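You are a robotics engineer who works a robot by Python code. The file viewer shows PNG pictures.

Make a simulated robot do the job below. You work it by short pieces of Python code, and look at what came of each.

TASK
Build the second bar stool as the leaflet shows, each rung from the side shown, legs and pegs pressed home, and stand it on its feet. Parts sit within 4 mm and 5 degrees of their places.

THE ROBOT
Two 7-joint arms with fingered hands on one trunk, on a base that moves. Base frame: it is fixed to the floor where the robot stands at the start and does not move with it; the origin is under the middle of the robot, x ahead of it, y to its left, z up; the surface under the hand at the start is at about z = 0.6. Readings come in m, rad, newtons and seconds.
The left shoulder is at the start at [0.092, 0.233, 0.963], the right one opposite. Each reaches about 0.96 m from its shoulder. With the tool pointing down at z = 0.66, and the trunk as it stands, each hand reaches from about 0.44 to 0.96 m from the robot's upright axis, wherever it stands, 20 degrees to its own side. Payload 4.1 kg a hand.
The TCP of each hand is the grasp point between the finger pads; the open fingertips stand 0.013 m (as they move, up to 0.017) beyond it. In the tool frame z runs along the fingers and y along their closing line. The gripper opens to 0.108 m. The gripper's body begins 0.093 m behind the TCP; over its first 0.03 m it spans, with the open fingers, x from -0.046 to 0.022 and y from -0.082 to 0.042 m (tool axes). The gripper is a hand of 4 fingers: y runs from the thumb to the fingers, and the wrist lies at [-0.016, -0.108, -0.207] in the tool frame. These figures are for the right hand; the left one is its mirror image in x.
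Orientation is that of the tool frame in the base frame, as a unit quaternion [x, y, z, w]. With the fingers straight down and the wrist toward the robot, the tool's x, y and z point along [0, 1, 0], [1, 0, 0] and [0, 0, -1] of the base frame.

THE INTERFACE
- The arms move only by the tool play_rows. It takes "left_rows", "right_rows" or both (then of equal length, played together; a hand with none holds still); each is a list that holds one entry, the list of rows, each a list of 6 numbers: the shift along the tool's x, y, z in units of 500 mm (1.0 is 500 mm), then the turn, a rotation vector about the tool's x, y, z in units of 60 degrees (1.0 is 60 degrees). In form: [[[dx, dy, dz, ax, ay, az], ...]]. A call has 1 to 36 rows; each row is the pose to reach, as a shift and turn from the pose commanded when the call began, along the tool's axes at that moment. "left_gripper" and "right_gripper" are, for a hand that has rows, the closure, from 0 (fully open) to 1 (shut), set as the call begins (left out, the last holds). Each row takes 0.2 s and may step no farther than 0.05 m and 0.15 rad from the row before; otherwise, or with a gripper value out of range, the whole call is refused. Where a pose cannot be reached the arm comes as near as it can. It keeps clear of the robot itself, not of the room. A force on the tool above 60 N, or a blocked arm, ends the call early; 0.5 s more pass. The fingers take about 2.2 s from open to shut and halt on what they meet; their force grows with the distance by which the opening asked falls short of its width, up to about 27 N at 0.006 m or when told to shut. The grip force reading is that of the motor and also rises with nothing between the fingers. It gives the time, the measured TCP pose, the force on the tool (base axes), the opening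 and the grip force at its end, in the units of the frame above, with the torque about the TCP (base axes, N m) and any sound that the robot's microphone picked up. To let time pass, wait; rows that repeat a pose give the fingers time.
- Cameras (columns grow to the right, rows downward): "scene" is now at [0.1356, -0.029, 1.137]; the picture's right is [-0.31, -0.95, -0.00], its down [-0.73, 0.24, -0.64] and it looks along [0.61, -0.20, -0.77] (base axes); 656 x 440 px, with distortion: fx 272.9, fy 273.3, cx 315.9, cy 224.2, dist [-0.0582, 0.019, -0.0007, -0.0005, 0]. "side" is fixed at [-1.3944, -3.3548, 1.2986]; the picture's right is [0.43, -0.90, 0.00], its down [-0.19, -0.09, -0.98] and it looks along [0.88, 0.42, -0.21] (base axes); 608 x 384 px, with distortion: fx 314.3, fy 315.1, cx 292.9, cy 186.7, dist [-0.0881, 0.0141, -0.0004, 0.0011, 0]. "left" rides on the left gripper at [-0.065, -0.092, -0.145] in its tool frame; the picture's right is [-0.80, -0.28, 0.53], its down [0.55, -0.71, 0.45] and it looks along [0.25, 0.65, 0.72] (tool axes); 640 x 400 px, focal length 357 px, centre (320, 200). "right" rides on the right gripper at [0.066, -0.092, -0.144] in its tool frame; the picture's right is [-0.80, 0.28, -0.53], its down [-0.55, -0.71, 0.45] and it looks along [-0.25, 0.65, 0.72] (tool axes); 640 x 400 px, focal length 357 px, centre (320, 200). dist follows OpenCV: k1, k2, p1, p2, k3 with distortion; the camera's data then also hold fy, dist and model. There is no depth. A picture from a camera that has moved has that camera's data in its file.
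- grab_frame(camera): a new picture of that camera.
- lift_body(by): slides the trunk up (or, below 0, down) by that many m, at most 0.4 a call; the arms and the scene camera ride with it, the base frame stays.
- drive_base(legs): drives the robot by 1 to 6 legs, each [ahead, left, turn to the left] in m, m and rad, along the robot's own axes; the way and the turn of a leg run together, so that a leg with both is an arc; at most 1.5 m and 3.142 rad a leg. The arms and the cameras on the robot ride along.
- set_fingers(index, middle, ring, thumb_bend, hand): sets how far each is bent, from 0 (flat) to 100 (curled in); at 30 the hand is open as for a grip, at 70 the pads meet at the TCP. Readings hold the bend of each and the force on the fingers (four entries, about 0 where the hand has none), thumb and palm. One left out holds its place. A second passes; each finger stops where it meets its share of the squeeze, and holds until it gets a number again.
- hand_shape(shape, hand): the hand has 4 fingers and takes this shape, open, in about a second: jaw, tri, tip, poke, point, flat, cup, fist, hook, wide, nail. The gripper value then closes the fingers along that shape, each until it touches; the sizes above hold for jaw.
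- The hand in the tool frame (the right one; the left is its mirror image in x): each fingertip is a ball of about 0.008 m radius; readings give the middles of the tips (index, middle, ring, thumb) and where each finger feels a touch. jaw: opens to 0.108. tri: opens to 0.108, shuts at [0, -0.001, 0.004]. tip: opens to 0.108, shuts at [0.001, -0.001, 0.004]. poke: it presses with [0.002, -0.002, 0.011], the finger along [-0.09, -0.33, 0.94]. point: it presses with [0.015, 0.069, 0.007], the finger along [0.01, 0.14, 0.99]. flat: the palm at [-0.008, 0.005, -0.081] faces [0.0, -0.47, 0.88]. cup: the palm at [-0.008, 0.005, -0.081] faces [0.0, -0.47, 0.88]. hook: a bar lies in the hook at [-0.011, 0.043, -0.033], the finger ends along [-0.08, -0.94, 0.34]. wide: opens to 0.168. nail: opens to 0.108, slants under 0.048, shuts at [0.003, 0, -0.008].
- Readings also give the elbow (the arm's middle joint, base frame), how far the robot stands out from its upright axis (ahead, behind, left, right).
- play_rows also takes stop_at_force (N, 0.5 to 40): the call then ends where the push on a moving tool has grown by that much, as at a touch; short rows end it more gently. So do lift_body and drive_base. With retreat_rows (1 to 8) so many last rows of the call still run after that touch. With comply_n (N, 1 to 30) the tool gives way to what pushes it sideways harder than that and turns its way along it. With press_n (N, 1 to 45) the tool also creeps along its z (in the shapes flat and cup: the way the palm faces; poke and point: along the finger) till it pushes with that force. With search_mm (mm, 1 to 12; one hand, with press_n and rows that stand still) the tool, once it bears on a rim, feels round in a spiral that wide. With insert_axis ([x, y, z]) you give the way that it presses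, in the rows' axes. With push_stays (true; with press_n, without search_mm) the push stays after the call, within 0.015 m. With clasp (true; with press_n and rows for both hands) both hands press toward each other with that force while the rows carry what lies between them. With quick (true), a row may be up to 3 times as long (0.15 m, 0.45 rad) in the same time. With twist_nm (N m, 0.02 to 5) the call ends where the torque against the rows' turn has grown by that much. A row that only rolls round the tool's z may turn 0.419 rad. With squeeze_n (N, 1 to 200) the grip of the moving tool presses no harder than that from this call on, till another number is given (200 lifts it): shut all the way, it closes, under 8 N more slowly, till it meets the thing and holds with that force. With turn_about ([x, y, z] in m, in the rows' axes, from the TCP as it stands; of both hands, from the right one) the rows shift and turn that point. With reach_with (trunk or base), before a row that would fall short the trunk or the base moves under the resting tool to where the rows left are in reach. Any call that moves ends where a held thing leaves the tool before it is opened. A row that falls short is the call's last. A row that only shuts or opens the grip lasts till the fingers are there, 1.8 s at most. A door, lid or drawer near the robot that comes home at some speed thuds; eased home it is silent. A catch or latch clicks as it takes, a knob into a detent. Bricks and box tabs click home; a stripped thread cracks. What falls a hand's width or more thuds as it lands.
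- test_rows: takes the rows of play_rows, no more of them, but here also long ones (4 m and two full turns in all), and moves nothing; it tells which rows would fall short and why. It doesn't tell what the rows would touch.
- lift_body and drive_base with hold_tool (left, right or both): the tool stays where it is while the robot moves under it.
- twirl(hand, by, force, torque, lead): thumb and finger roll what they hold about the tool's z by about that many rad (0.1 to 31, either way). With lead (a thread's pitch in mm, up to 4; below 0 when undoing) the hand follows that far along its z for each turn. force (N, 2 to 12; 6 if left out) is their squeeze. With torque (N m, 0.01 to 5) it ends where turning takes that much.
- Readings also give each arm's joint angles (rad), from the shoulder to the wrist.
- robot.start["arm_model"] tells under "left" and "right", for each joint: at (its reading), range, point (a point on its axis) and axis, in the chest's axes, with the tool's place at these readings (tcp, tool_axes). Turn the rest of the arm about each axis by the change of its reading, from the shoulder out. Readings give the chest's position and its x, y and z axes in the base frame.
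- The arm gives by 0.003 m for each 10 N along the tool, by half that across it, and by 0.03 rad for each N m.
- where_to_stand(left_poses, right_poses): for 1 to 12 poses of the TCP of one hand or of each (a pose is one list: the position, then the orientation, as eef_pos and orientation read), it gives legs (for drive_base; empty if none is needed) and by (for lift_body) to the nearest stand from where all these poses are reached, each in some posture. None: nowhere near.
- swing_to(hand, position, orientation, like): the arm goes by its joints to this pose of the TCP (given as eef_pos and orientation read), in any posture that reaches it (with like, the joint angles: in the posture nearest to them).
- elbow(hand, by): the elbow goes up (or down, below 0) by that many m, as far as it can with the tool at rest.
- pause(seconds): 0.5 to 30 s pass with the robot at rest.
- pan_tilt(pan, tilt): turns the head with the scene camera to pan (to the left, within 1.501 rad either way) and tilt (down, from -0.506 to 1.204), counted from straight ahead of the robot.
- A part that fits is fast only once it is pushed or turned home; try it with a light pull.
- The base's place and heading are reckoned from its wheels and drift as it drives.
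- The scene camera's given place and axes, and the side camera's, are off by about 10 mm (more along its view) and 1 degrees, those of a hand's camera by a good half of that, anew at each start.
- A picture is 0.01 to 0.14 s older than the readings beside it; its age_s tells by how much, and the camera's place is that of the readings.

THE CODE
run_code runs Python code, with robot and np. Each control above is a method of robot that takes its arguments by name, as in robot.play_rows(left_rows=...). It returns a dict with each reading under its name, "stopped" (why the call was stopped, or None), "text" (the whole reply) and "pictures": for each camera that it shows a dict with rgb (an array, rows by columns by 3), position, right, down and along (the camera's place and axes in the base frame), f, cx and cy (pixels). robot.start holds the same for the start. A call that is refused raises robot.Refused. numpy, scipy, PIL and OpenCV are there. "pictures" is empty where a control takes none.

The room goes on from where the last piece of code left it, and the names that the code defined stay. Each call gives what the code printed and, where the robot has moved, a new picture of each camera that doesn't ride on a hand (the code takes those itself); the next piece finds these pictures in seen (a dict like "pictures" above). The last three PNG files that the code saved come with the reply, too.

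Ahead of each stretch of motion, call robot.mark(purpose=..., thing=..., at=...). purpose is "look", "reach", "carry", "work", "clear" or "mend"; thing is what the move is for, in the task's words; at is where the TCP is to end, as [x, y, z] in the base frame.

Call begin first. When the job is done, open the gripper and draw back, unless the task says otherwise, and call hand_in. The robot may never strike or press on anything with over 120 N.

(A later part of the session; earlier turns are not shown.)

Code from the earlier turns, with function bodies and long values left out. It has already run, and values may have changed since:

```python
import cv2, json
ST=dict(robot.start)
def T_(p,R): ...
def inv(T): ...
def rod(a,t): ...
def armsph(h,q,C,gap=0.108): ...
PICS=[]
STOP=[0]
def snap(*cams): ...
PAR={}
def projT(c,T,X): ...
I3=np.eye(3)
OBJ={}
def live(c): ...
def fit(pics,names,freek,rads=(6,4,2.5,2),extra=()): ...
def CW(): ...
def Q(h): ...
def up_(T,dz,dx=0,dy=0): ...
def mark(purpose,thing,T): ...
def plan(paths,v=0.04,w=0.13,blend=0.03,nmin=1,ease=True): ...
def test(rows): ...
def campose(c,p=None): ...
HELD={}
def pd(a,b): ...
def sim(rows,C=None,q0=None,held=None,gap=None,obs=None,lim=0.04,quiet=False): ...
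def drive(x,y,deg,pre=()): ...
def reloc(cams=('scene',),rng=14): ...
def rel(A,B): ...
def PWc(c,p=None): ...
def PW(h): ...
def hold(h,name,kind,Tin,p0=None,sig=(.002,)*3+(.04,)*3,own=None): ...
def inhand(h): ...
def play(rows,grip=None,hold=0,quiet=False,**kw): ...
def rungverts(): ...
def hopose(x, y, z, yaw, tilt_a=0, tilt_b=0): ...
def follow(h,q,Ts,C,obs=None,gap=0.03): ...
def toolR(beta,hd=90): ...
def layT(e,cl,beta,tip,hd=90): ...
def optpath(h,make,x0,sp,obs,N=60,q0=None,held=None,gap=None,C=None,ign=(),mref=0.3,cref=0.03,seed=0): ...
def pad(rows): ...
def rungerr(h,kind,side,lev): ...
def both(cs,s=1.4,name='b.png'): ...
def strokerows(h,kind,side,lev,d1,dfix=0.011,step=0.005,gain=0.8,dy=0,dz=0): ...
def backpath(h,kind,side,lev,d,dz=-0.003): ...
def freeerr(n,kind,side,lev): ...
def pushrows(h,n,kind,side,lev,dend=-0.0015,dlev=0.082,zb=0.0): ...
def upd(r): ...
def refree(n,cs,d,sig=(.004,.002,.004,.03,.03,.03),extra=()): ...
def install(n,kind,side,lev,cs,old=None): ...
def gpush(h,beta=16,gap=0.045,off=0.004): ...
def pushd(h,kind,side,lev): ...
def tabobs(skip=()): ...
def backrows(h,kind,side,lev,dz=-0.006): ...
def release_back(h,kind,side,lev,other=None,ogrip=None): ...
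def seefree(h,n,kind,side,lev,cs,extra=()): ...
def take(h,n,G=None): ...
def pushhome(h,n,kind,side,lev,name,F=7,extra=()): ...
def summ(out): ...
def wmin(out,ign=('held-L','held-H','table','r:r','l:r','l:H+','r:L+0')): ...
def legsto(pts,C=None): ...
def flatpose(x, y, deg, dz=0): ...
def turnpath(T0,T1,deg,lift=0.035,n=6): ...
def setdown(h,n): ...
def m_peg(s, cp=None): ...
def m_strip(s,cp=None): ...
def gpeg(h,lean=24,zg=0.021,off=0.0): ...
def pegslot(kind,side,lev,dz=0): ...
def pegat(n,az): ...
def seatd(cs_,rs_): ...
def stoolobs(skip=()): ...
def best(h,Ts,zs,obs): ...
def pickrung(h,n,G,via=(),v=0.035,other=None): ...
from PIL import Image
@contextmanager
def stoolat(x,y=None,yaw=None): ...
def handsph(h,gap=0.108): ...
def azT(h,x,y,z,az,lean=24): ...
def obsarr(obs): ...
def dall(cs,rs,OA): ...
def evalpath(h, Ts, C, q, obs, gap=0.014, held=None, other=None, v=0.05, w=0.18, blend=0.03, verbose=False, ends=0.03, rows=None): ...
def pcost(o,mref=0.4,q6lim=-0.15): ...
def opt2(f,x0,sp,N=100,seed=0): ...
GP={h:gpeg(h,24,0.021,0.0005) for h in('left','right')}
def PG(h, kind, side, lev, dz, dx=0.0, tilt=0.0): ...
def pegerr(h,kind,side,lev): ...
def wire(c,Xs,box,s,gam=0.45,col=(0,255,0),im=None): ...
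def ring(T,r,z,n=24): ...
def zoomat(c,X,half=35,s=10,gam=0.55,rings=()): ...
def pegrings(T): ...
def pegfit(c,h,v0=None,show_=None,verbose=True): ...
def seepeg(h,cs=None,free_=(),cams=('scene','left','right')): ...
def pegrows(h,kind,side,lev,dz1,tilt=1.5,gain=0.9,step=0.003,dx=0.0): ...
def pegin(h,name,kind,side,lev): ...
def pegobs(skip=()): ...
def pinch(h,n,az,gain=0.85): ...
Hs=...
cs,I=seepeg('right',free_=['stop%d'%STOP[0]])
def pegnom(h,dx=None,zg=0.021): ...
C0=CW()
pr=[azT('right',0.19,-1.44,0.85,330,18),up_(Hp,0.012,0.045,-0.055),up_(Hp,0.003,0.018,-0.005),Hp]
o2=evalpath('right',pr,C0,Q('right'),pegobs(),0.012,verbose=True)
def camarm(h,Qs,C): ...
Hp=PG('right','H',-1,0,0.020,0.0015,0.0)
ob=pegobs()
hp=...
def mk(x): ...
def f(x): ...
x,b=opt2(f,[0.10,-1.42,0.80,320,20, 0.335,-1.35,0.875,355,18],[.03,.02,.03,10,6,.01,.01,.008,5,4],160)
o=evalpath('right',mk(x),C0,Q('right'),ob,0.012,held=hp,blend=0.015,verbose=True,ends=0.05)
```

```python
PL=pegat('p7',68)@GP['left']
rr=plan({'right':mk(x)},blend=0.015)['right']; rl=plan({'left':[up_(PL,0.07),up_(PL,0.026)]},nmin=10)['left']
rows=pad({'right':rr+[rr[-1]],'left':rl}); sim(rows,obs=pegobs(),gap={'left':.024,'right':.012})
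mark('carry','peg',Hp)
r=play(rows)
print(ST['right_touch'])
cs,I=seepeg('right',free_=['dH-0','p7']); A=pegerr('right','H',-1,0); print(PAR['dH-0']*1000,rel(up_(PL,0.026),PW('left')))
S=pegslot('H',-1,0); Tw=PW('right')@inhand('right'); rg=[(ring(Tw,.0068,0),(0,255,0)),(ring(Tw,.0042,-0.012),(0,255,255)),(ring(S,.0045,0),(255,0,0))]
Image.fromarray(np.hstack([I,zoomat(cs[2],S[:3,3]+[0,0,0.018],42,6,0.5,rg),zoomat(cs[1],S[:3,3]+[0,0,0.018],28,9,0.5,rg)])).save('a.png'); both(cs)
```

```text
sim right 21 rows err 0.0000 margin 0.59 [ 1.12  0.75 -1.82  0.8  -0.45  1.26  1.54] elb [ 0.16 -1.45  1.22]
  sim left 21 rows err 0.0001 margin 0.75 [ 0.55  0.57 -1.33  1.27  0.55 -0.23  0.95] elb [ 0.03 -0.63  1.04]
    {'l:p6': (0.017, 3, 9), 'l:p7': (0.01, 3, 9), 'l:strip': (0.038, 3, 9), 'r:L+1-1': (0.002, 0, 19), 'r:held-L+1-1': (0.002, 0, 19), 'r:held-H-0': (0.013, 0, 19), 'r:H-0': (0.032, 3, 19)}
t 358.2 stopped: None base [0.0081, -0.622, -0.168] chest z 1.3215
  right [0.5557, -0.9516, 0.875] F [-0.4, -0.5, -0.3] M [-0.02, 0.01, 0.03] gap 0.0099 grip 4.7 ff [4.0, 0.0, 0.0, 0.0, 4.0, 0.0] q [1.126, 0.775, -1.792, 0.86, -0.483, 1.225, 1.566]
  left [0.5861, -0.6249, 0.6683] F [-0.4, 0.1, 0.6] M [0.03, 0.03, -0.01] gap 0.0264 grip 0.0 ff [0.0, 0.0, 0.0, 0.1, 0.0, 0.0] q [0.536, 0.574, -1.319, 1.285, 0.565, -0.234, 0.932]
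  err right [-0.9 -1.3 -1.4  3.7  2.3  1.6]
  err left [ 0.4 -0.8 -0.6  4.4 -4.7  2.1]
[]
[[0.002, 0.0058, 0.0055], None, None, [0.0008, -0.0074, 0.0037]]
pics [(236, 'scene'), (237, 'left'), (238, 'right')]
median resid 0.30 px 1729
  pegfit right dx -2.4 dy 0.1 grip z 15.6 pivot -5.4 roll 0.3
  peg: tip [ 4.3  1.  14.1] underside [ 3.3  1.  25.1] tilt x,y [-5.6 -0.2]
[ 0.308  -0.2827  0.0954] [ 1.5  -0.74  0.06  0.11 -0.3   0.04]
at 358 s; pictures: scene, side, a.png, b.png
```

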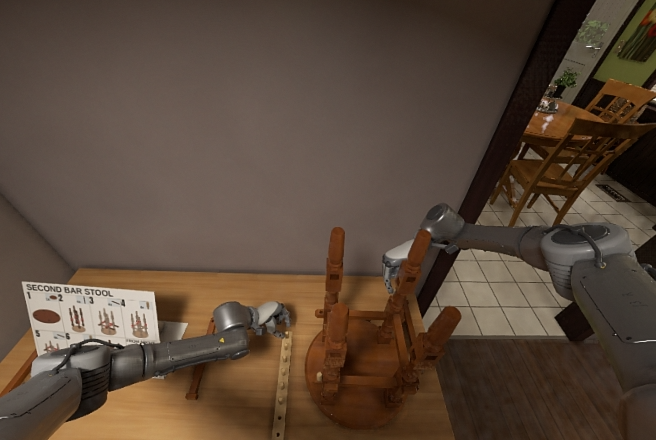

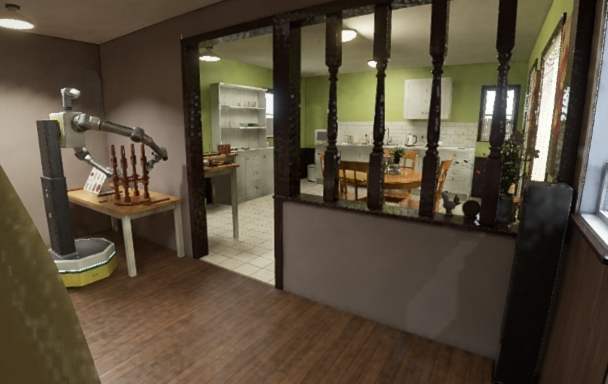

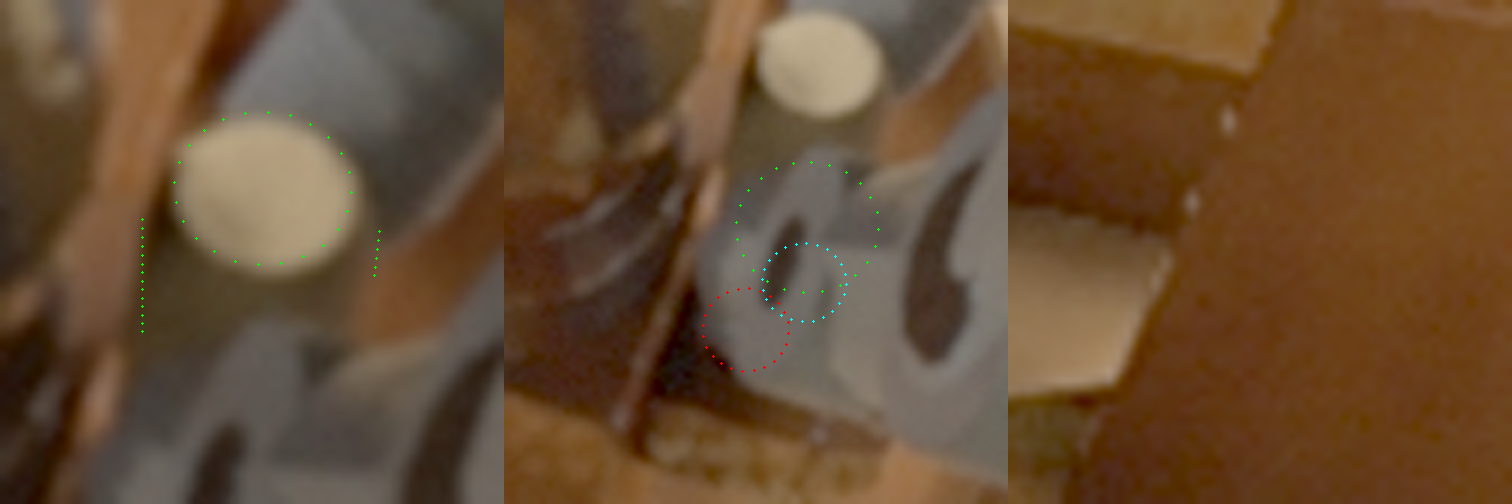

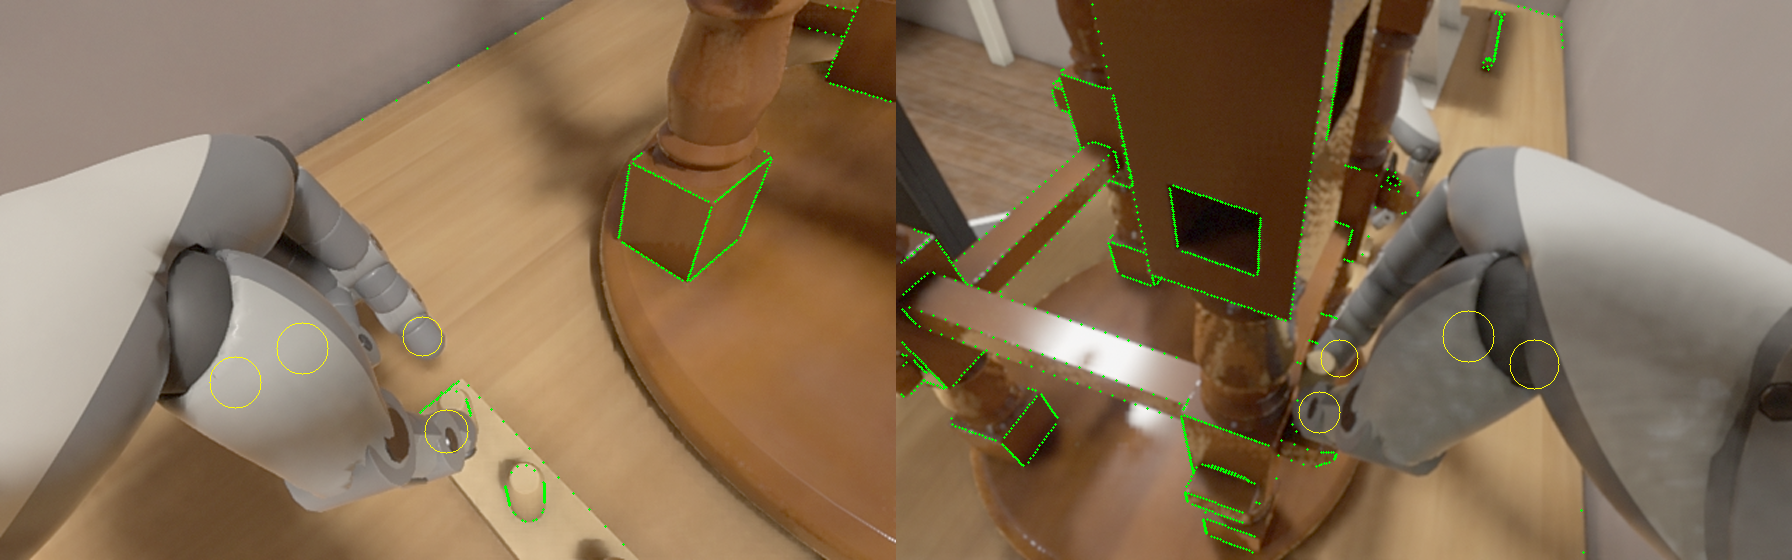

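```python
def pegview(c,h,vs,s=12,gam=0.6):
    st=c['st']; tips=np.array(st[h+'_fingertips']); mid=(tips[0]+tips[3])/2; Rn=inv(gpeg(h,24,0,0))[:3,:3]; ims=[]
    X0=(PWc(c)@np.r_[mid,1])[:3]
    for v in vs:
        if v is None: ims.append(zoomat(c,X0,26,s,gam)); continue
        T=PWc(c)@T_(mid,Rn@rod([0,1,0],np.radians(v[3])))@T_([v[0]/1e3,v[1]/1e3,-v[2]/1e3],I3); cl=(campose(c)[:3,3]-T[:3,3])@T[:3,:3]; a=np.arctan2(cl[1],cl[0]); L=[]
        for sg in(1,-1):
            b=a+sg*np.arccos(0.0068/np.hypot(*cl[:2])); L+=[[.0068*np.cos(b),.0068*np.sin(b),z] for z in np.arange(0,0.028,0.0015)]
        ims.append(zoomat(c,X0,26,s,gam,[(ring(T,.005,.0304),(255,0,0)),(np.array(L)@T[:3,:3].T+T[:3,3],(0,255,0))]))
    return np.hstack(ims)
Image.fromarray(pegview(cs[2],'right',[None,(-3.0,0,19,0),(-3.2,0,17.5,2)],11)).save('a.png')
```

```text
at 358 s; pictures: a.png
```

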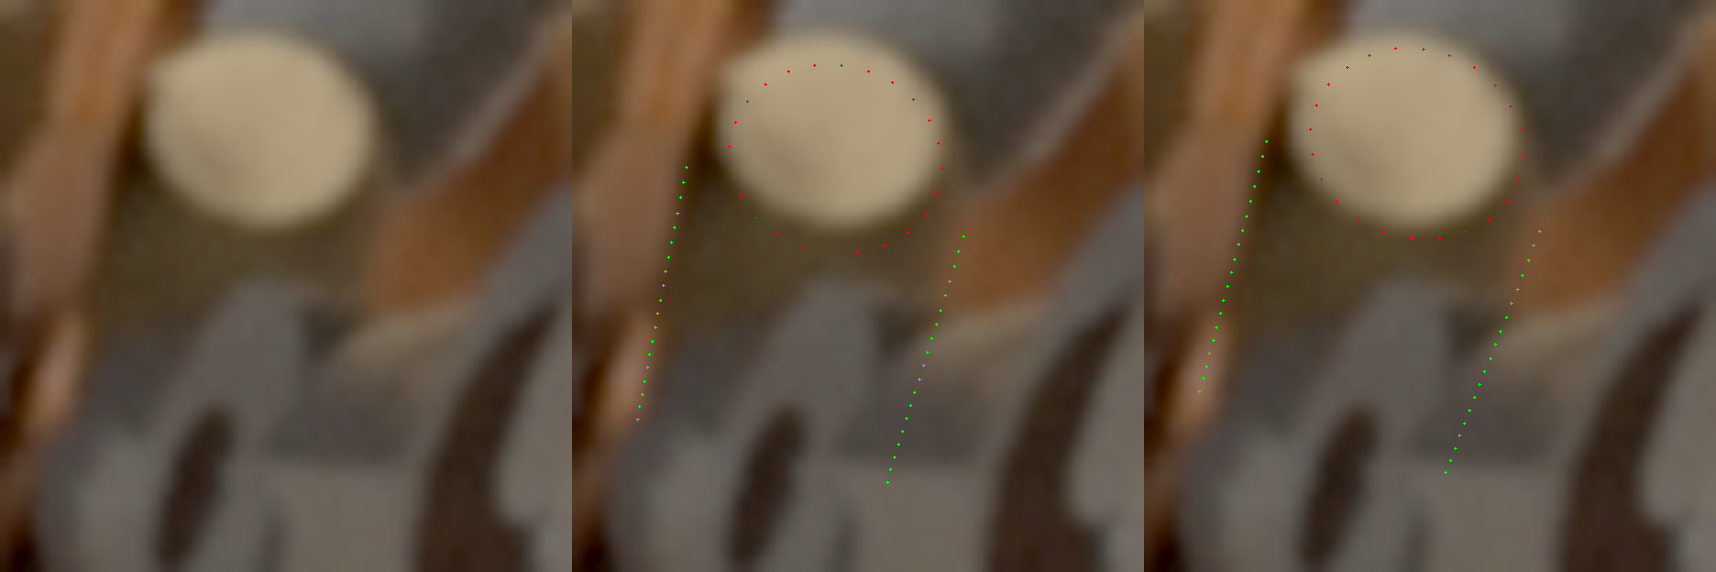

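```python
ims=[]
for i in (231,235,238):
    c=PICS[i]; box=(270,225,340,315); im=wire(c,[],box,8,0.7)
    tips=np.array(c['st']['right_fingertips']); Tw=PWc(c)
    for t in (tips[0],tips[3]):
        X=(Tw@np.r_[t,1])[:3]; u=projT(c,campose(c),X[None])[0]; d=np.linalg.norm(X-campose(c)[:3,3]); cv2.circle(im,(int((u[0]-box[0]+.5)*8),int((u[1]-box[1]+.5)*8)),int(0.0075/d*c['f']*8),(255,255,0),1)
    T=pegat('p0',290) if i==231 else Tw@inv(PWc(PICS[231]))@pegat('p0',290)
    im=wire(c,[ring(T,.005,.0304)],box,8,col=(255,0,0),im=im); ims.append(im); print(tips[[0,3]])
Image.fromarray(np.hstack(ims)).save('a.png')
ims=[]
for i in (207,210,213):
    c=PICS[i]; box=(280,225,350,315); im=wire(c,[],box,8,0.7)
    tips=np.array(c['st']['left_fingertips']); Tw=PWc(c)
    for t in (tips[0],tips[3]):
        X=(Tw@np.r_[t,1])[:3]; u=projT(c,campose(c),X[None])[0]; d=np.linalg.norm(X-campose(c)[:3,3]); cv2.circle(im,(int((u[0]-box[0]+.5)*8),int((u[1]-box[1]+.5)*8)),int(0.0075/d*c['f']*8),(255,255,0),1)
    T=Tw@inv(PWc(PICS[207]))@pegat('p1',45)
    im=wire(c,[ring(T,.005,.0304)],box,8,col=(255,0,0),im=im); ims.append(im)
Image.fromarray(np.hstack(ims)).save('b.png')
```

```text
[[ 0.0002  0.0186  0.0037]
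 [-0.0006 -0.0209  0.0023]]
[[-0.0002  0.0111  0.0045]
 [-0.0004 -0.013   0.003 ]]
[[-0.0002  0.0111  0.0045]
 [ 0.0005 -0.0142  0.0038]]
at 358 s; pictures: a.png, b.png
```

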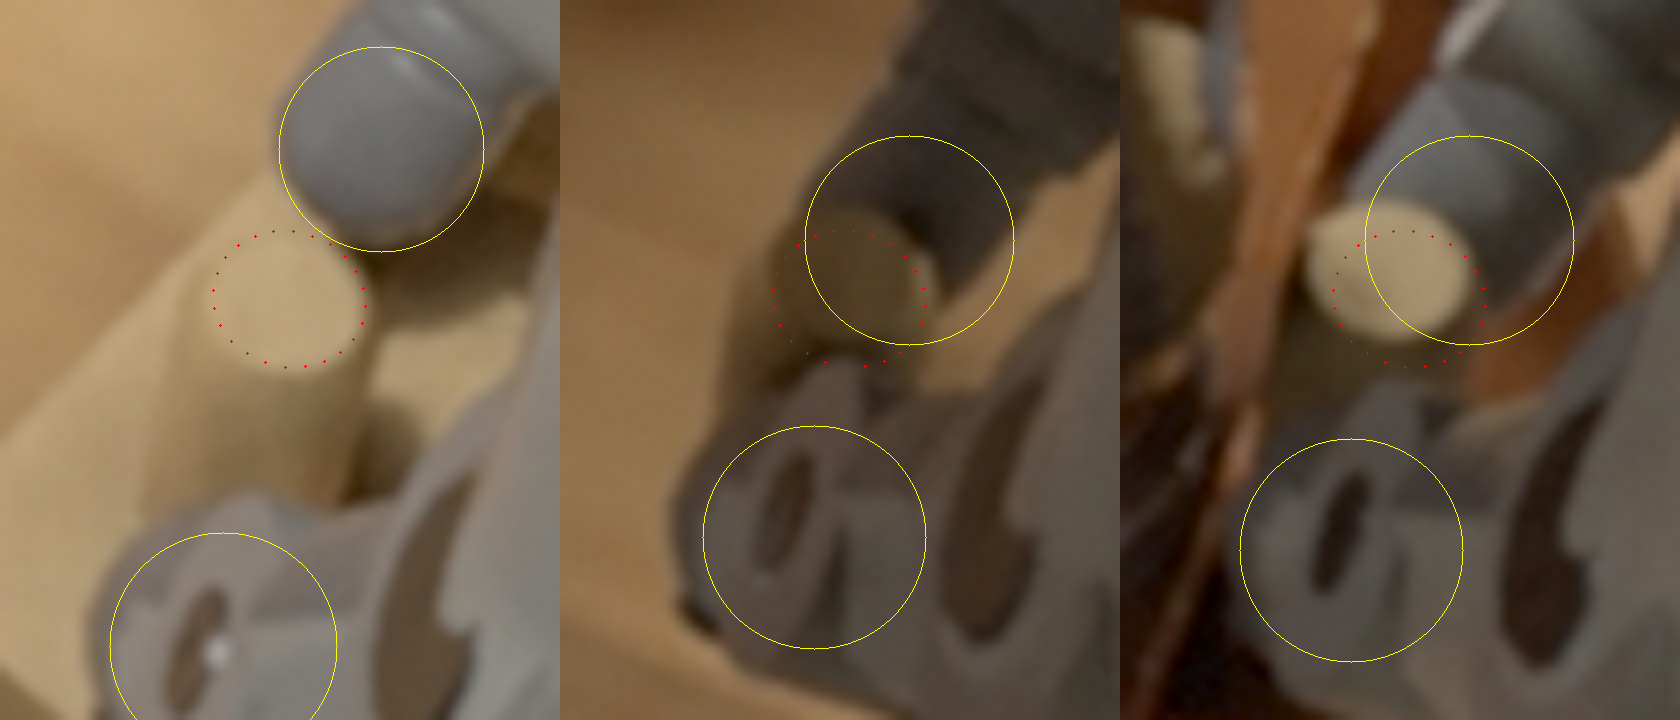

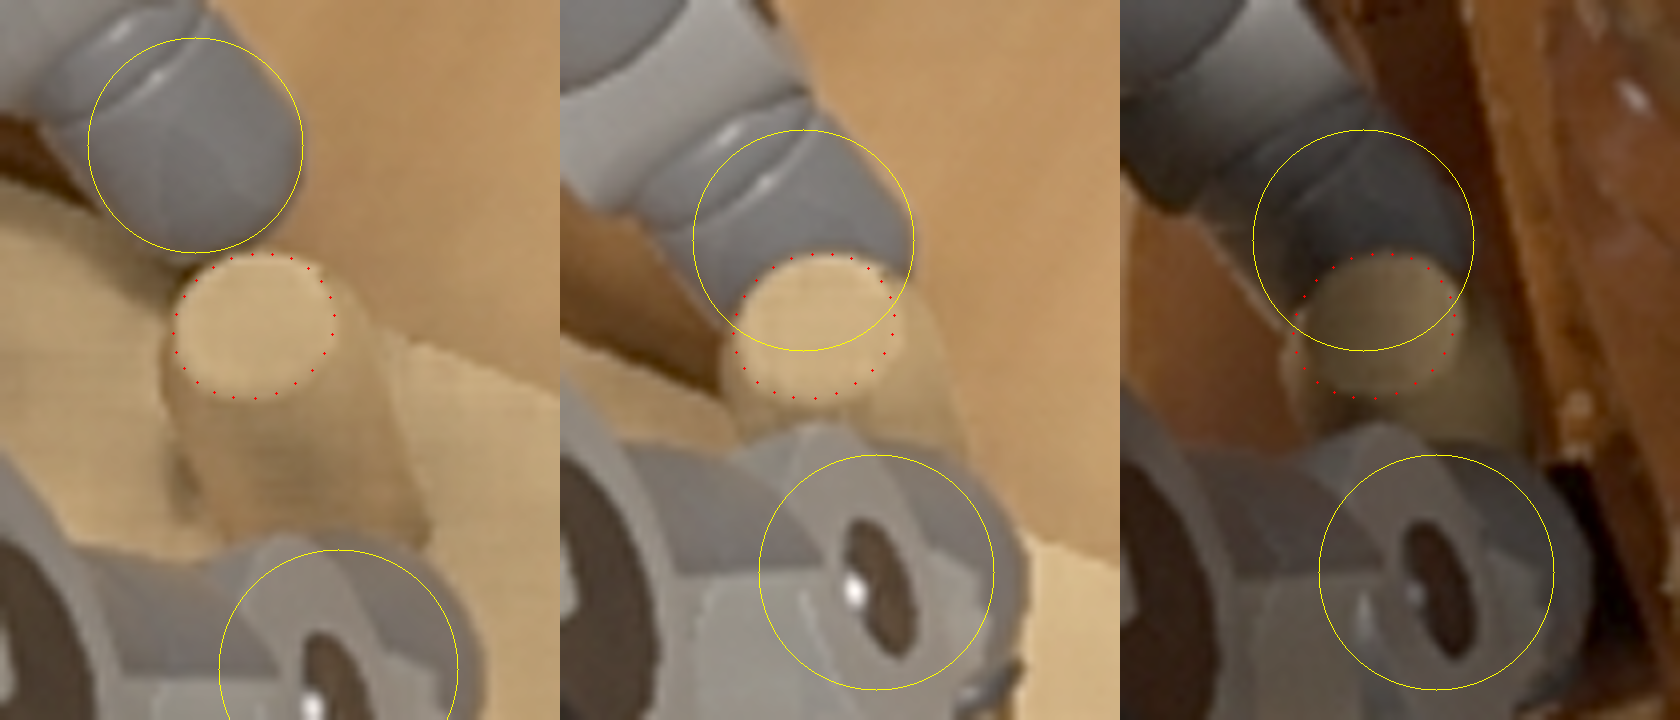

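```python
def setpeg(h,v,c):
    tips=np.array(c['st'][h+'_fingertips']); mid=(tips[0]+tips[3])/2; Rn=inv(gpeg(h,24,0,0))[:3,:3]
    G=T_(mid,Rn@rod([0,1,0],np.radians(v[3])))@T_([v[0]/1e3,v[1]/1e3,-v[2]/1e3],I3); n=HELD[h]; OBJ[n]['p1']=len(PICS); hold(h,n+'m','peg',G)
Image.fromarray(pegview(cs[2],'right',[None,(-3.0,1.3,19,-1),(-3.0,1.9,20,-1)],11)).save('a.png')
setpeg('right',(-3.0,1.3,19,-1),cs[2]); pegerr('right','H',-1,0); print(PAR['dH-0']*1000)
```

```text
peg: tip [ 1.8  2.1 10.8] underside [ 1.5  2.1 21.8] tilt x,y [-1.2  0.1]
[ 0.308  -0.2827  0.0954]
at 358 s; pictures: a.png
```

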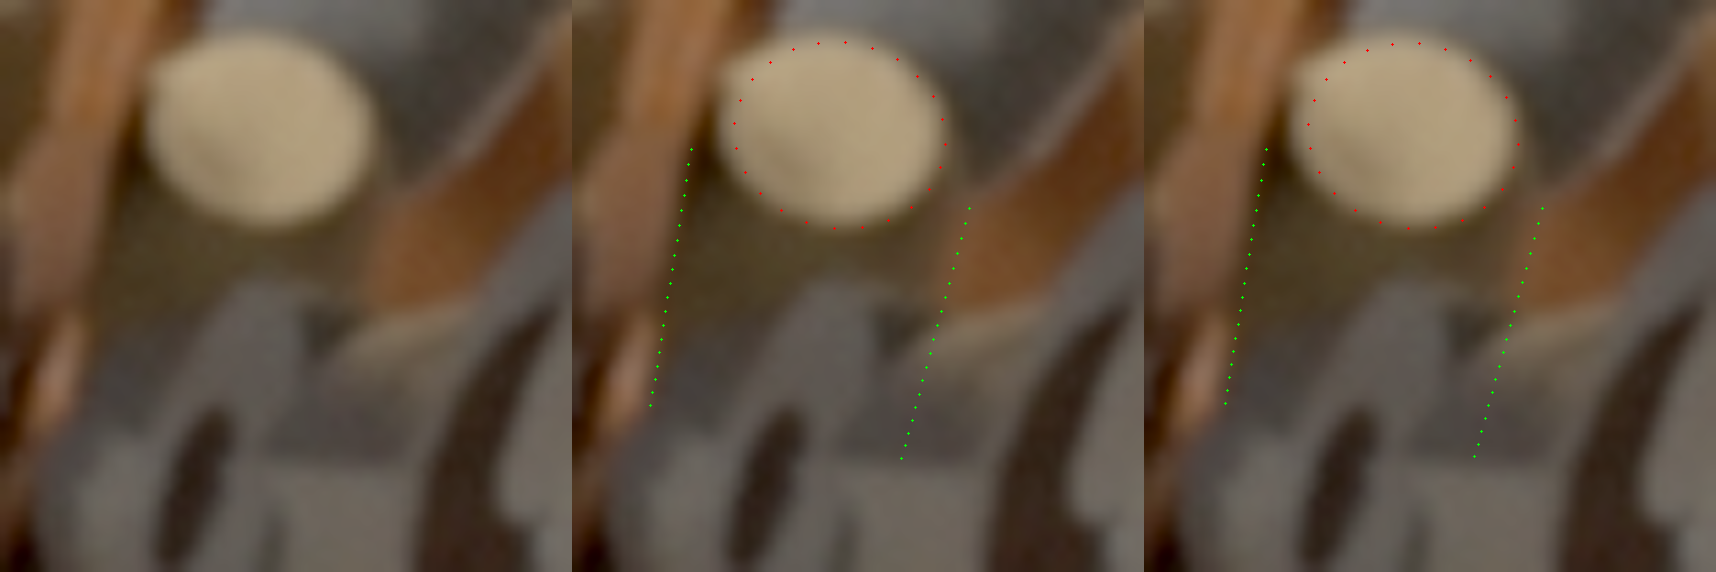

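```python
h='right'; setpeg(h,(-3.3,1.3,19,-1),cs[2])
rr=pegrows(h,'H',-1,0,0.004,tilt=0.0,gain=1.0)
mark('work','peg into the rung',rr[-1])
r=play({h:rr},stop_at_force=2.5)
print(ST.get(h+'_touch'))
cs=snap('scene','left','right'); fit(cs,[n for n in live(cs[2]) if not n.startswith('h_')],[],(3,2,2)); A=pegerr(h,'H',-1,0)
Image.fromarray(pegview(cs[2],h,[None,(-3.3,1.3,19,-1)],11)).save('a.png')
```

```text
t 360.1 stopped: stopped in row 7 (right hand): the force on the tool changed by as much as was asked; the commanded pose now lies on the row's line, as far along as the tool got base [0.0081, -0.622, -0.168] chest z 1.3214
  right [0.5555, -0.9545, 0.8641] F [0.7, -0.6, 1.2] M [-0.03, 0.0, -0.01] gap 0.01 grip 6.1 ff [5.2, 0.0, 0.0, 0.1, 5.3, 0.1] q [1.11, 0.742, -1.799, 0.791, -0.469, 1.264, 1.548]
  err right [-1.6  0.9 -8.4  1.7 -0.9  2.4]
["stopped in row 7 (right hand): the force on the tool changed by as much as was asked; the commanded pose now lies on the row's line, as far along as the tool got"]
[[0.0031, 0.0057, 0.0032], None, None, [0.0013, -0.0071, 0.0045]]
pics [(239, 'scene'), (240, 'left'), (241, 'right')]
median resid 0.30 px 1793
  peg: tip [ 1.4 -0.   1.8] underside [ 1.4  0.  12.8] tilt x,y [-0.   0.1]
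at 360 s; pictures: scene, side, a.png
```

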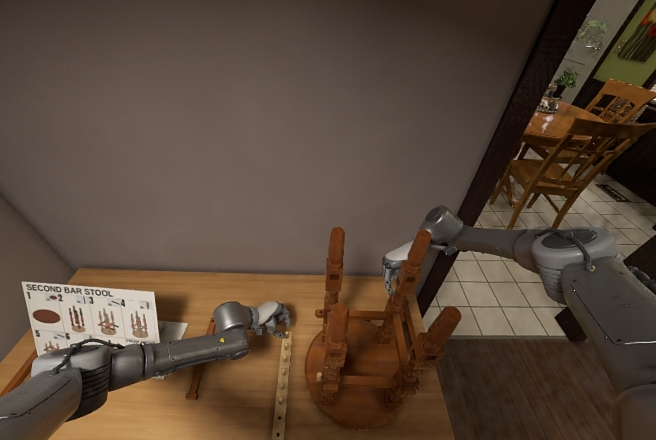

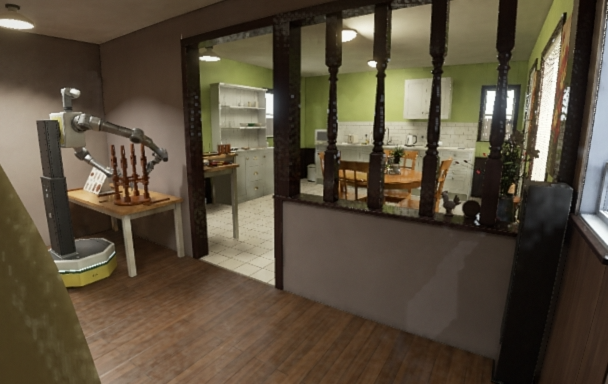

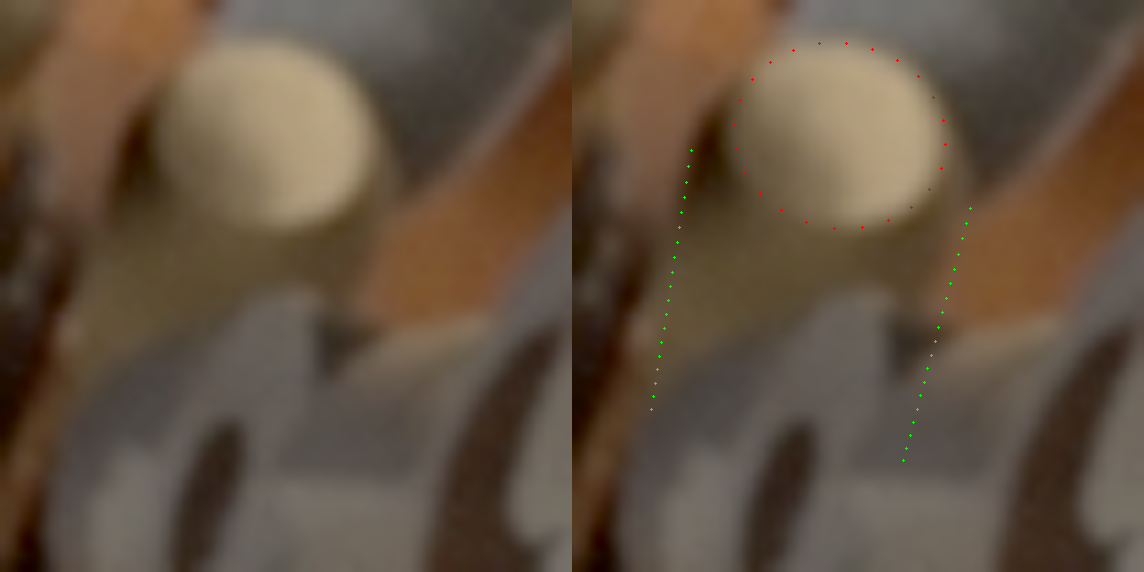

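```python
T0=PW(h); Sx=pegslot('H',-1,0); Tc=T0.copy(); Tc[:3,3]+=Sx[:3,:3]@np.array([-0.0016,0.0,0])
rr=[up_(Tc,-s) for s in (0.0003,0.002,0.004,0.006,0.008)]
r=play({h:rr},stop_at_force=4)
print(ST.get(h+'_touch'))
cs=snap('scene','left','right'); fit(cs,[n for n in live(cs[2]) if not n.startswith('h_')],[],(3,2,2)); A=pegerr(h,'H',-1,0)
Image.fromarray(pegview(cs[2],h,[None,(-3.3,1.3,19,-1)],11)).save('a.png')
```

```text
t 361.5 stopped: stopped in row 4 (right hand): the force on the tool changed by as much as was asked; the commanded pose now lies on the row's line, as far along as the tool got base [0.0081, -0.622, -0.168] chest z 1.3214
  right [0.552, -0.9538, 0.8625] F [0.1, 0.2, 0.0] M [-0.01, 0.0, 0.01] gap 0.0088 grip 7.0 ff [6.3, 0.0, 0.0, 0.1, 6.4, 0.0] q [1.108, 0.747, -1.798, 0.801, -0.473, 1.258, 1.55]
  err right [ 1.7  0.9 -5.9 -0.1  2.4  1.5]
["stopped in row 4 (right hand): the force on the tool changed by as much as was asked; the commanded pose now lies on the row's line, as far along as the tool got"]
[[0.0035, 0.0057, 0.0055], None, None, [0.0023, -0.0069, 0.0043]]
pics [(242, 'scene'), (243, 'left'), (244, 'right')]
median resid 0.33 px 1647
  peg: tip [-0.8 -0.2  1.2] underside [-0.8 -0.2 12.2] tilt x,y [-0.2  0.1]
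at 361 s; pictures: scene, side, a.png
```

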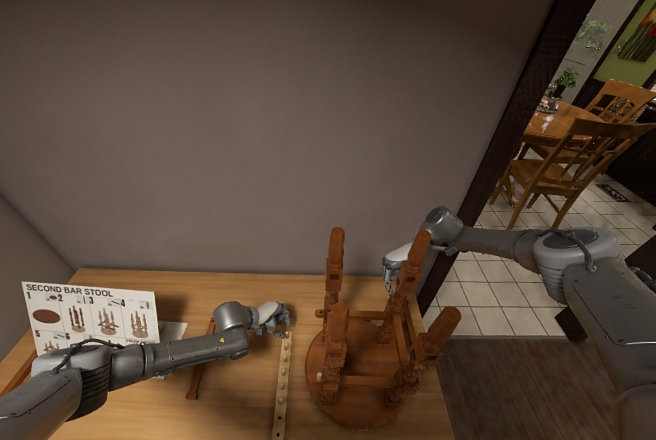

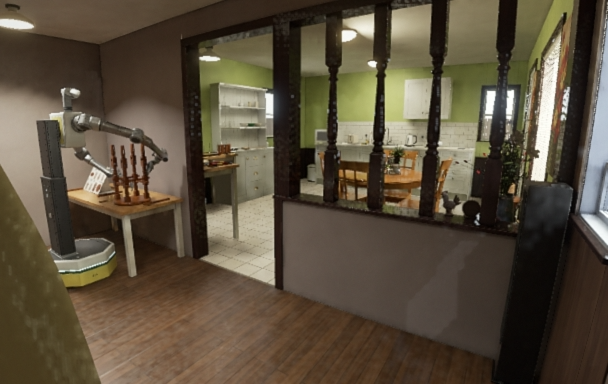

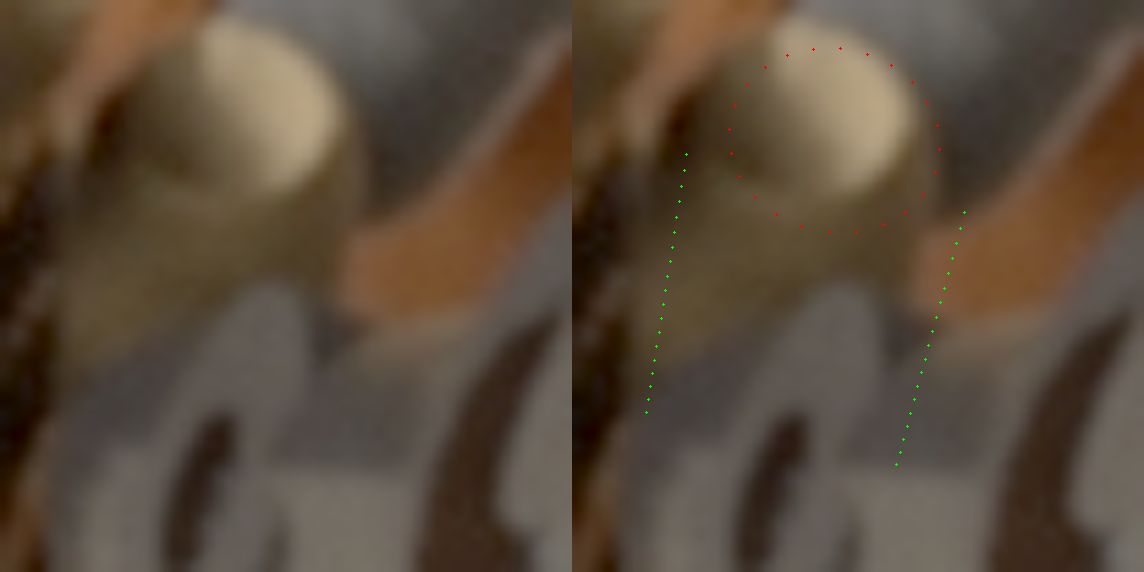

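```python
S=pegslot('H',-1,0); c=cs[2]
def blockedges(S):
    # top edge of the block on the peg's side, and rung top outline, in the peg-seat frame
    t=np.linspace(0,1,25)[:,None]; seg=lambda a,b:np.array(a)+(np.array(b)-np.array(a))*t
    P=np.vstack([seg([-.0077,-.02,.0149],[-.0077,.02,.0149]),seg([-.0077,-.02,.0149],[-.0077,-.02,-.03]),seg([-.0077,-.01,0],[.0102,-.01,0]),seg([-.0077,-.02,.0149],[-.04,-.02,.0149])])
    return P@S[:3,:3].T+S[:3,3]
ims=[]
for i in (238,241,244):
    c=PICS[i]; X=S[:3,3]+[0,0,0.022]
    ims.append(np.vstack([zoomat(c,X,48,6,0.5),zoomat(c,X,48,6,0.5,[(blockedges(S),(0,255,0)),(ring(S,.0045,0),(255,0,0))])]))
Image.fromarray(np.hstack(ims)).save('a.png')
Image.fromarray(pegview(cs[2],h,[(-4.5,1.3,16.5,0),(-4.5,1.3,16,-2),(-4.5,1.3,16,2)],11,0.5)).save('b.png')
```

```text
at 361 s; pictures: a.png, b.png
```

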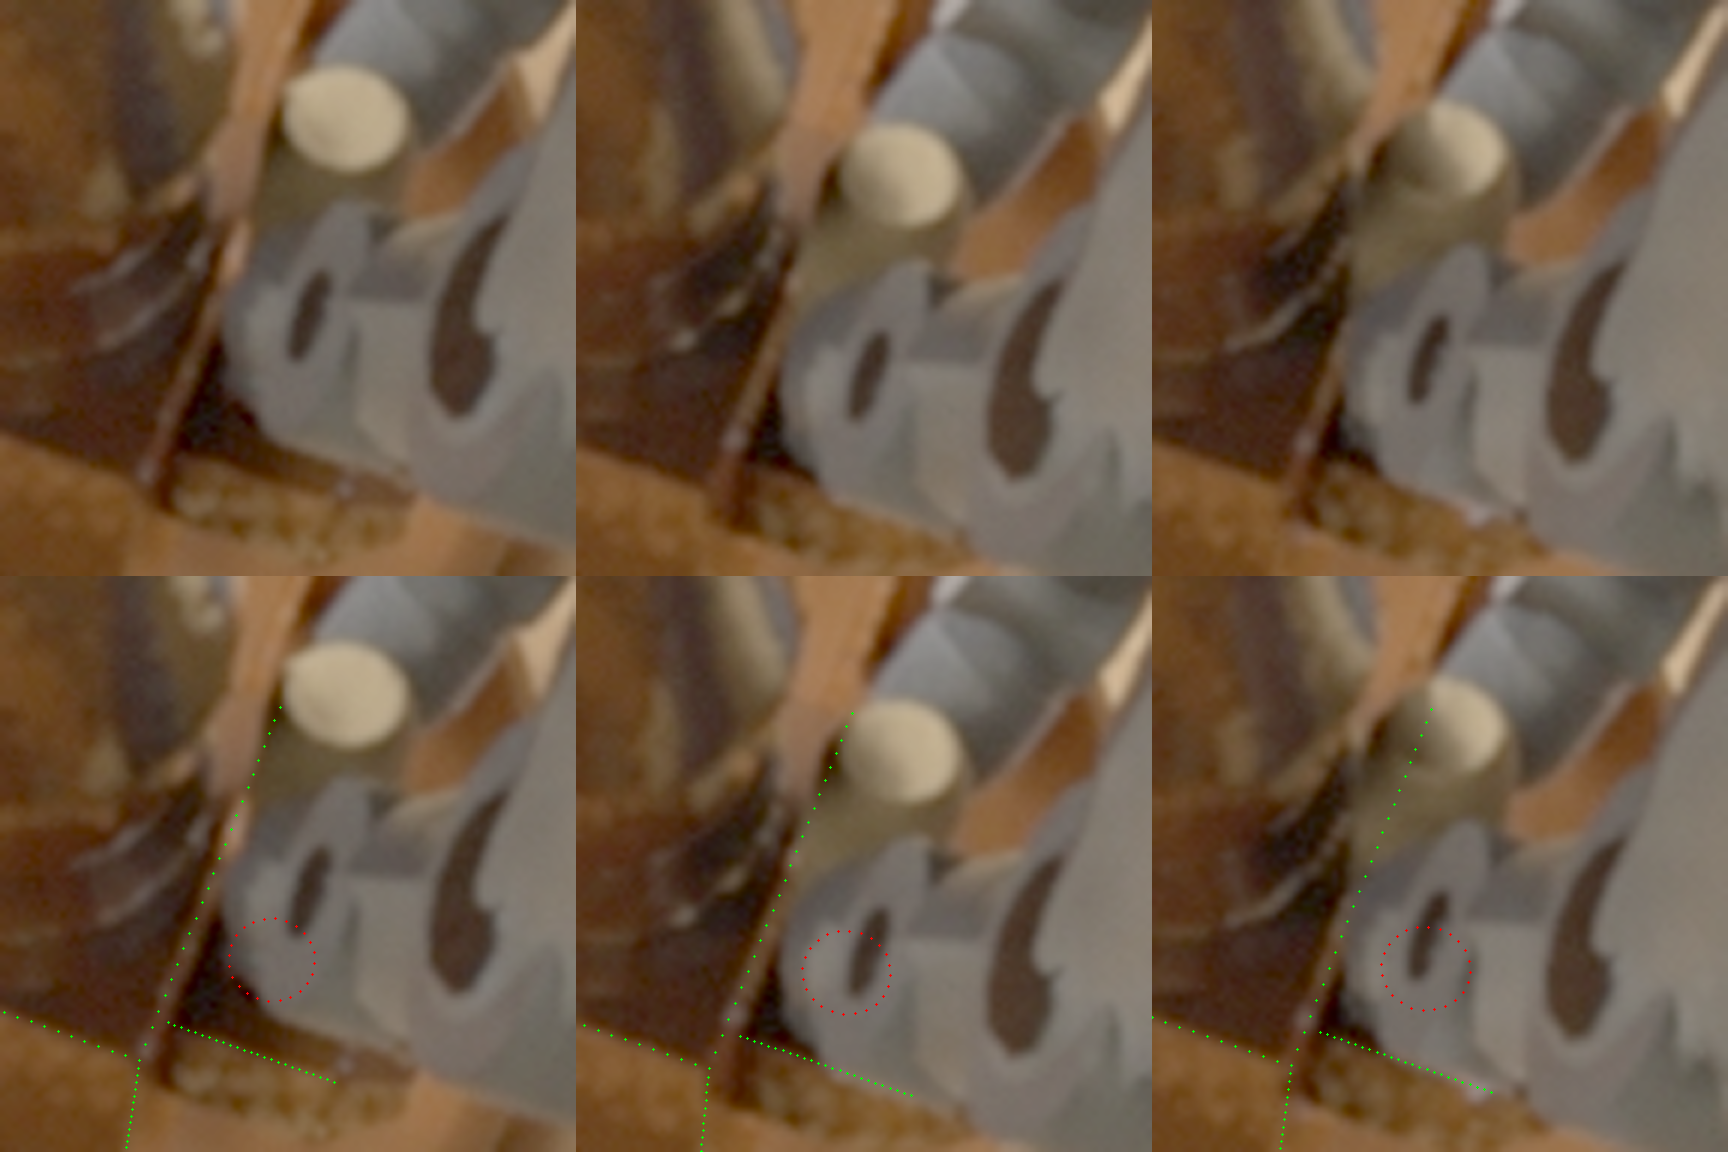

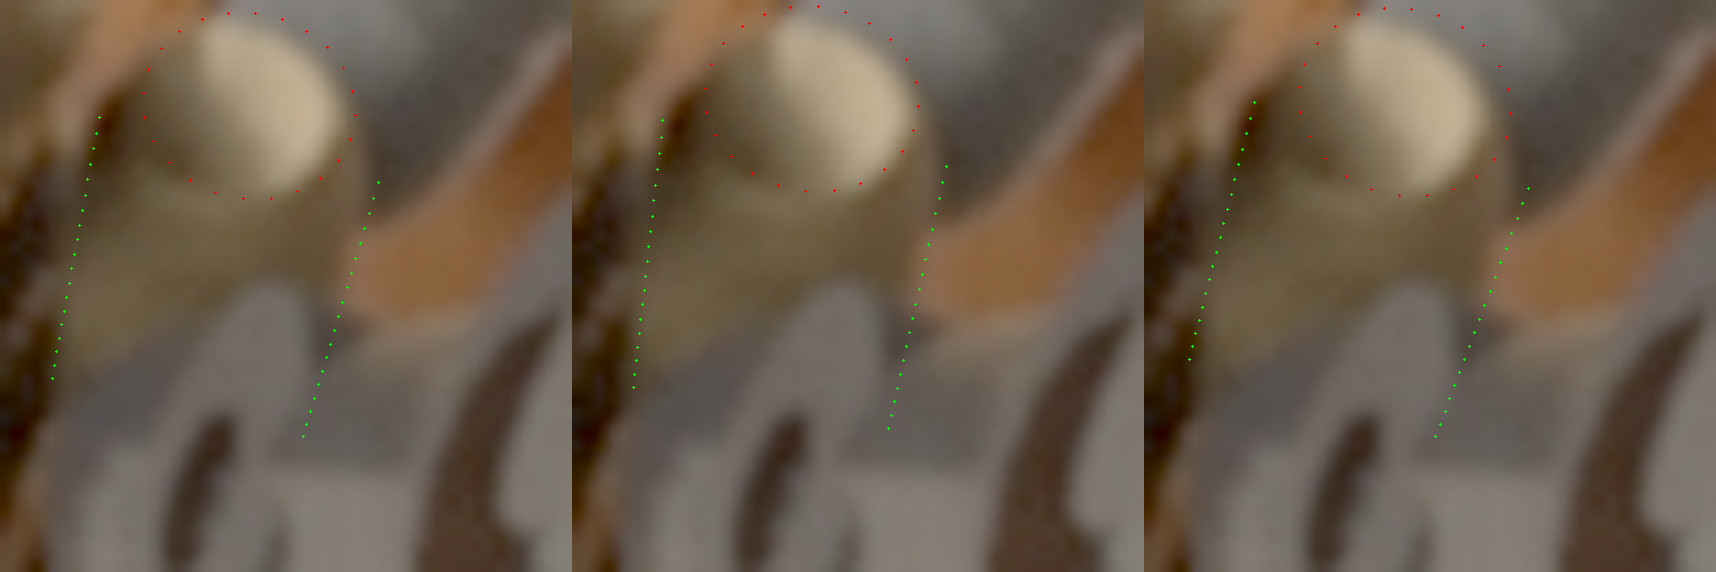

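```python
T0=PW(h); Tc=T0.copy(); Tc[:3,3]+=Sx[:3,:3]@np.array([0.0024,0.0016,0.0015])
mark('mend','peg into the rung',up_(Tc,-0.008))
r=play({h:[up_(T0,0.0012),Tc]})
print(ST.get(h+'_touch'),ST[h+'_fingertips'])
cs=snap('scene','left','right'); fit(cs,[n for n in live(cs[2]) if not n.startswith('h_')],[],(3,2,2)); print(rel(Tc,PW(h)))
setpeg(h,(-4.9,1.3,16.5,-1.5),cs[2]); A=pegerr(h,'H',-1,0); c=cs[2]; X=S[:3,3]+[0,0,0.022]
Image.fromarray(np.hstack([pegview(c,h,[None,(-4.9,1.3,16.5,-1.5)],11,0.5),cv2.resize(zoomat(c,X,48,6,0.5,[(blockedges(S),(0,255,0)),(ring(S,.0045,0),(255,0,0))]),(572,572))])).save('a.png')
```

```text
t 362.2 stopped: None base [0.0081, -0.622, -0.168] chest z 1.3215
  right [0.5535, -0.9536, 0.8653] F [0.2, -0.6, 0.0] M [-0.02, -0.02, 0.0] gap 0.0096 grip 4.7 ff [3.8, 0.0, 0.0, 0.0, 3.8, 0.0] q [1.11, 0.745, -1.798, 0.796, -0.471, 1.264, 1.55]
  err right [ 2.   1.8  0.1 -1.9 -4.5  3.1]
[]
[[0.0016, 0.0056, 0.004], None, None, [0.001, -0.0058, 0.0037]] [[0.0013, 0.011, 0.0049], [-0.0087, -0.0034, -0.0606], [-0.0267, -0.0061, -0.0689], [-0.0006, -0.0123, 0.0026]]
pics [(245, 'scene'), (246, 'left'), (247, 'right')]
median resid 0.30 px 1740
[ 0.95 -1.44  0.48  0.01  0.13 -0.05]
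  peg: tip [-0.9  0.8  5.5] underside [-1.   0.9 16.5] tilt x,y [-0.6  0.1]
at 362 s; pictures: scene, side, a.png
```

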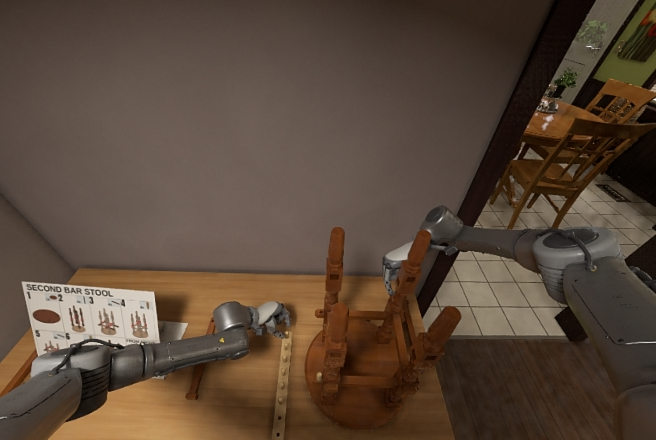

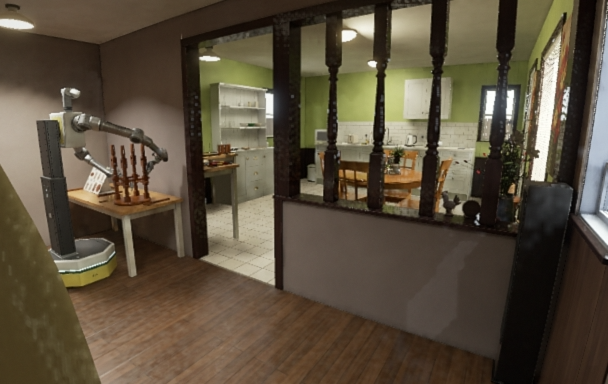

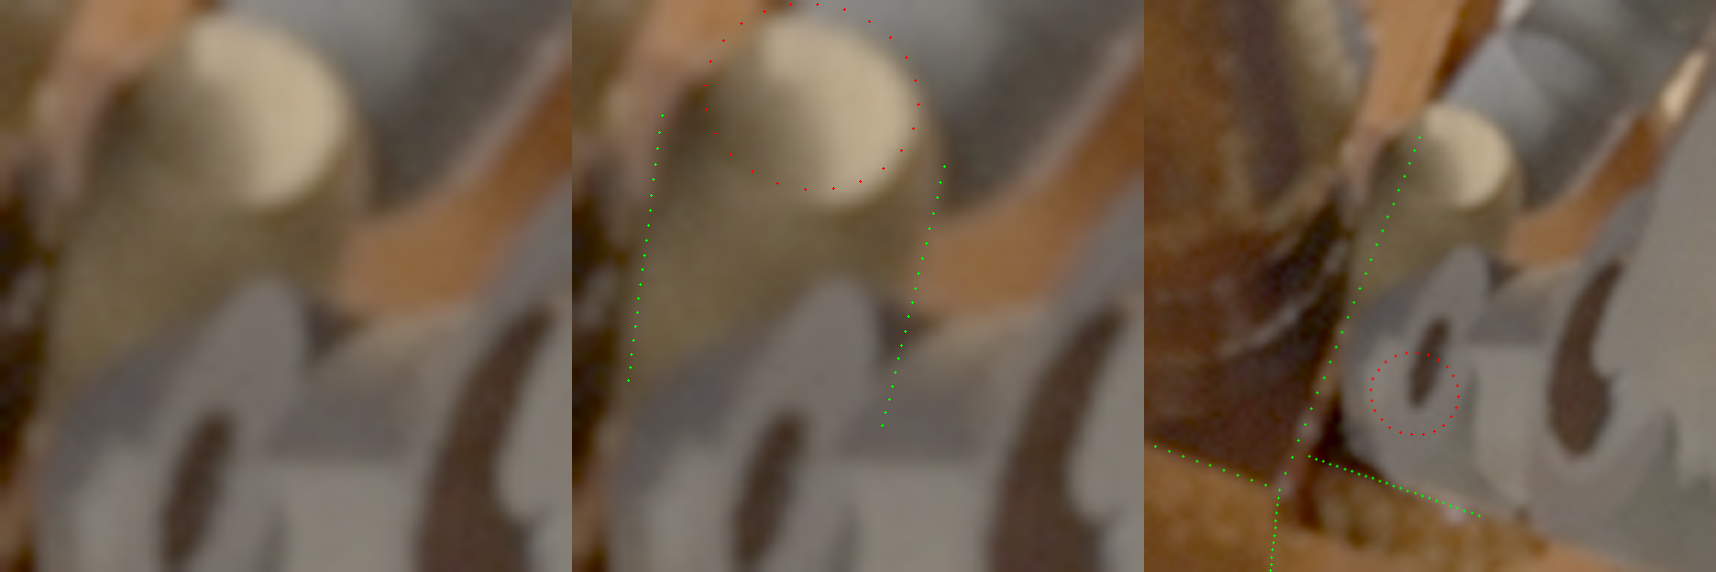

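```python
T0=PW(h); Tc=T0.copy(); Tc[:3,3]+=Sx[:3,:3]@np.array([0.0009,0.0007,0])
rr=[up_(Tc,-s) for s in (0.001,0.003,0.005,0.007,0.009,0.011)]
mark('work','peg into the rung',rr[-1])
r=play({h:rr},stop_at_force=2.5)
print(ST.get(h+'_touch'),ST[h+'_fingertips'])
cs=snap('scene','left','right'); fit(cs,[n for n in live(cs[2]) if not n.startswith('h_')],[],(3,2,2))
A=pegerr(h,'H',-1,0); c=cs[2]; X=S[:3,3]+[0,0,0.022]
Image.fromarray(np.hstack([pegview(c,h,[None,(-4.9,1.3,16.5,-1.5)],11,0.5),cv2.resize(zoomat(c,X,48,6,0.5,[(blockedges(S),(0,255,0)),(ring(S,.0045,0),(255,0,0))]),(572,572))])).save('a.png')
```

```text
t 364.1 stopped: stopped in row 6 (right hand): the force on the tool changed by as much as was asked; the commanded pose now lies on the row's line, as far along as the tool got base [0.0081, -0.622, -0.168] chest z 1.3214
  right [0.5549, -0.9523, 0.8597] F [0.5, -1.1, -0.6] M [-0.01, -0.02, 0.03] gap 0.0082 grip 6.6 ff [5.0, 0.0, 0.0, 0.0, 5.3, 0.1] q [1.101, 0.728, -1.798, 0.768, -0.469, 1.269, 1.539]
  err right [ 0.7 -0.5 -5.4  1.3 -0.1 -0.7]
["stopped in row 6 (right hand): the force on the tool changed by as much as was asked; the commanded pose now lies on the row's line, as far along as the tool got"]
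[[0.0031, 0.0046, 0.0046], None, None, [0.0034, -0.0066, 0.0049]] [[0.0017, 0.0096, 0.0037], [-0.0086, -0.0024, -0.0632], [-0.0268, -0.0043, -0.0709], [-0.0006, -0.0123, 0.0026]]
pics [(248, 'scene'), (249, 'left'), (250, 'right')]
median resid 0.31 px 1644
  peg: tip [-0.2  2.  -1.3] underside [-0.3  2.   9.7] tilt x,y [-0.7  0.1]
at 364 s; pictures: scene, side, a.png
```

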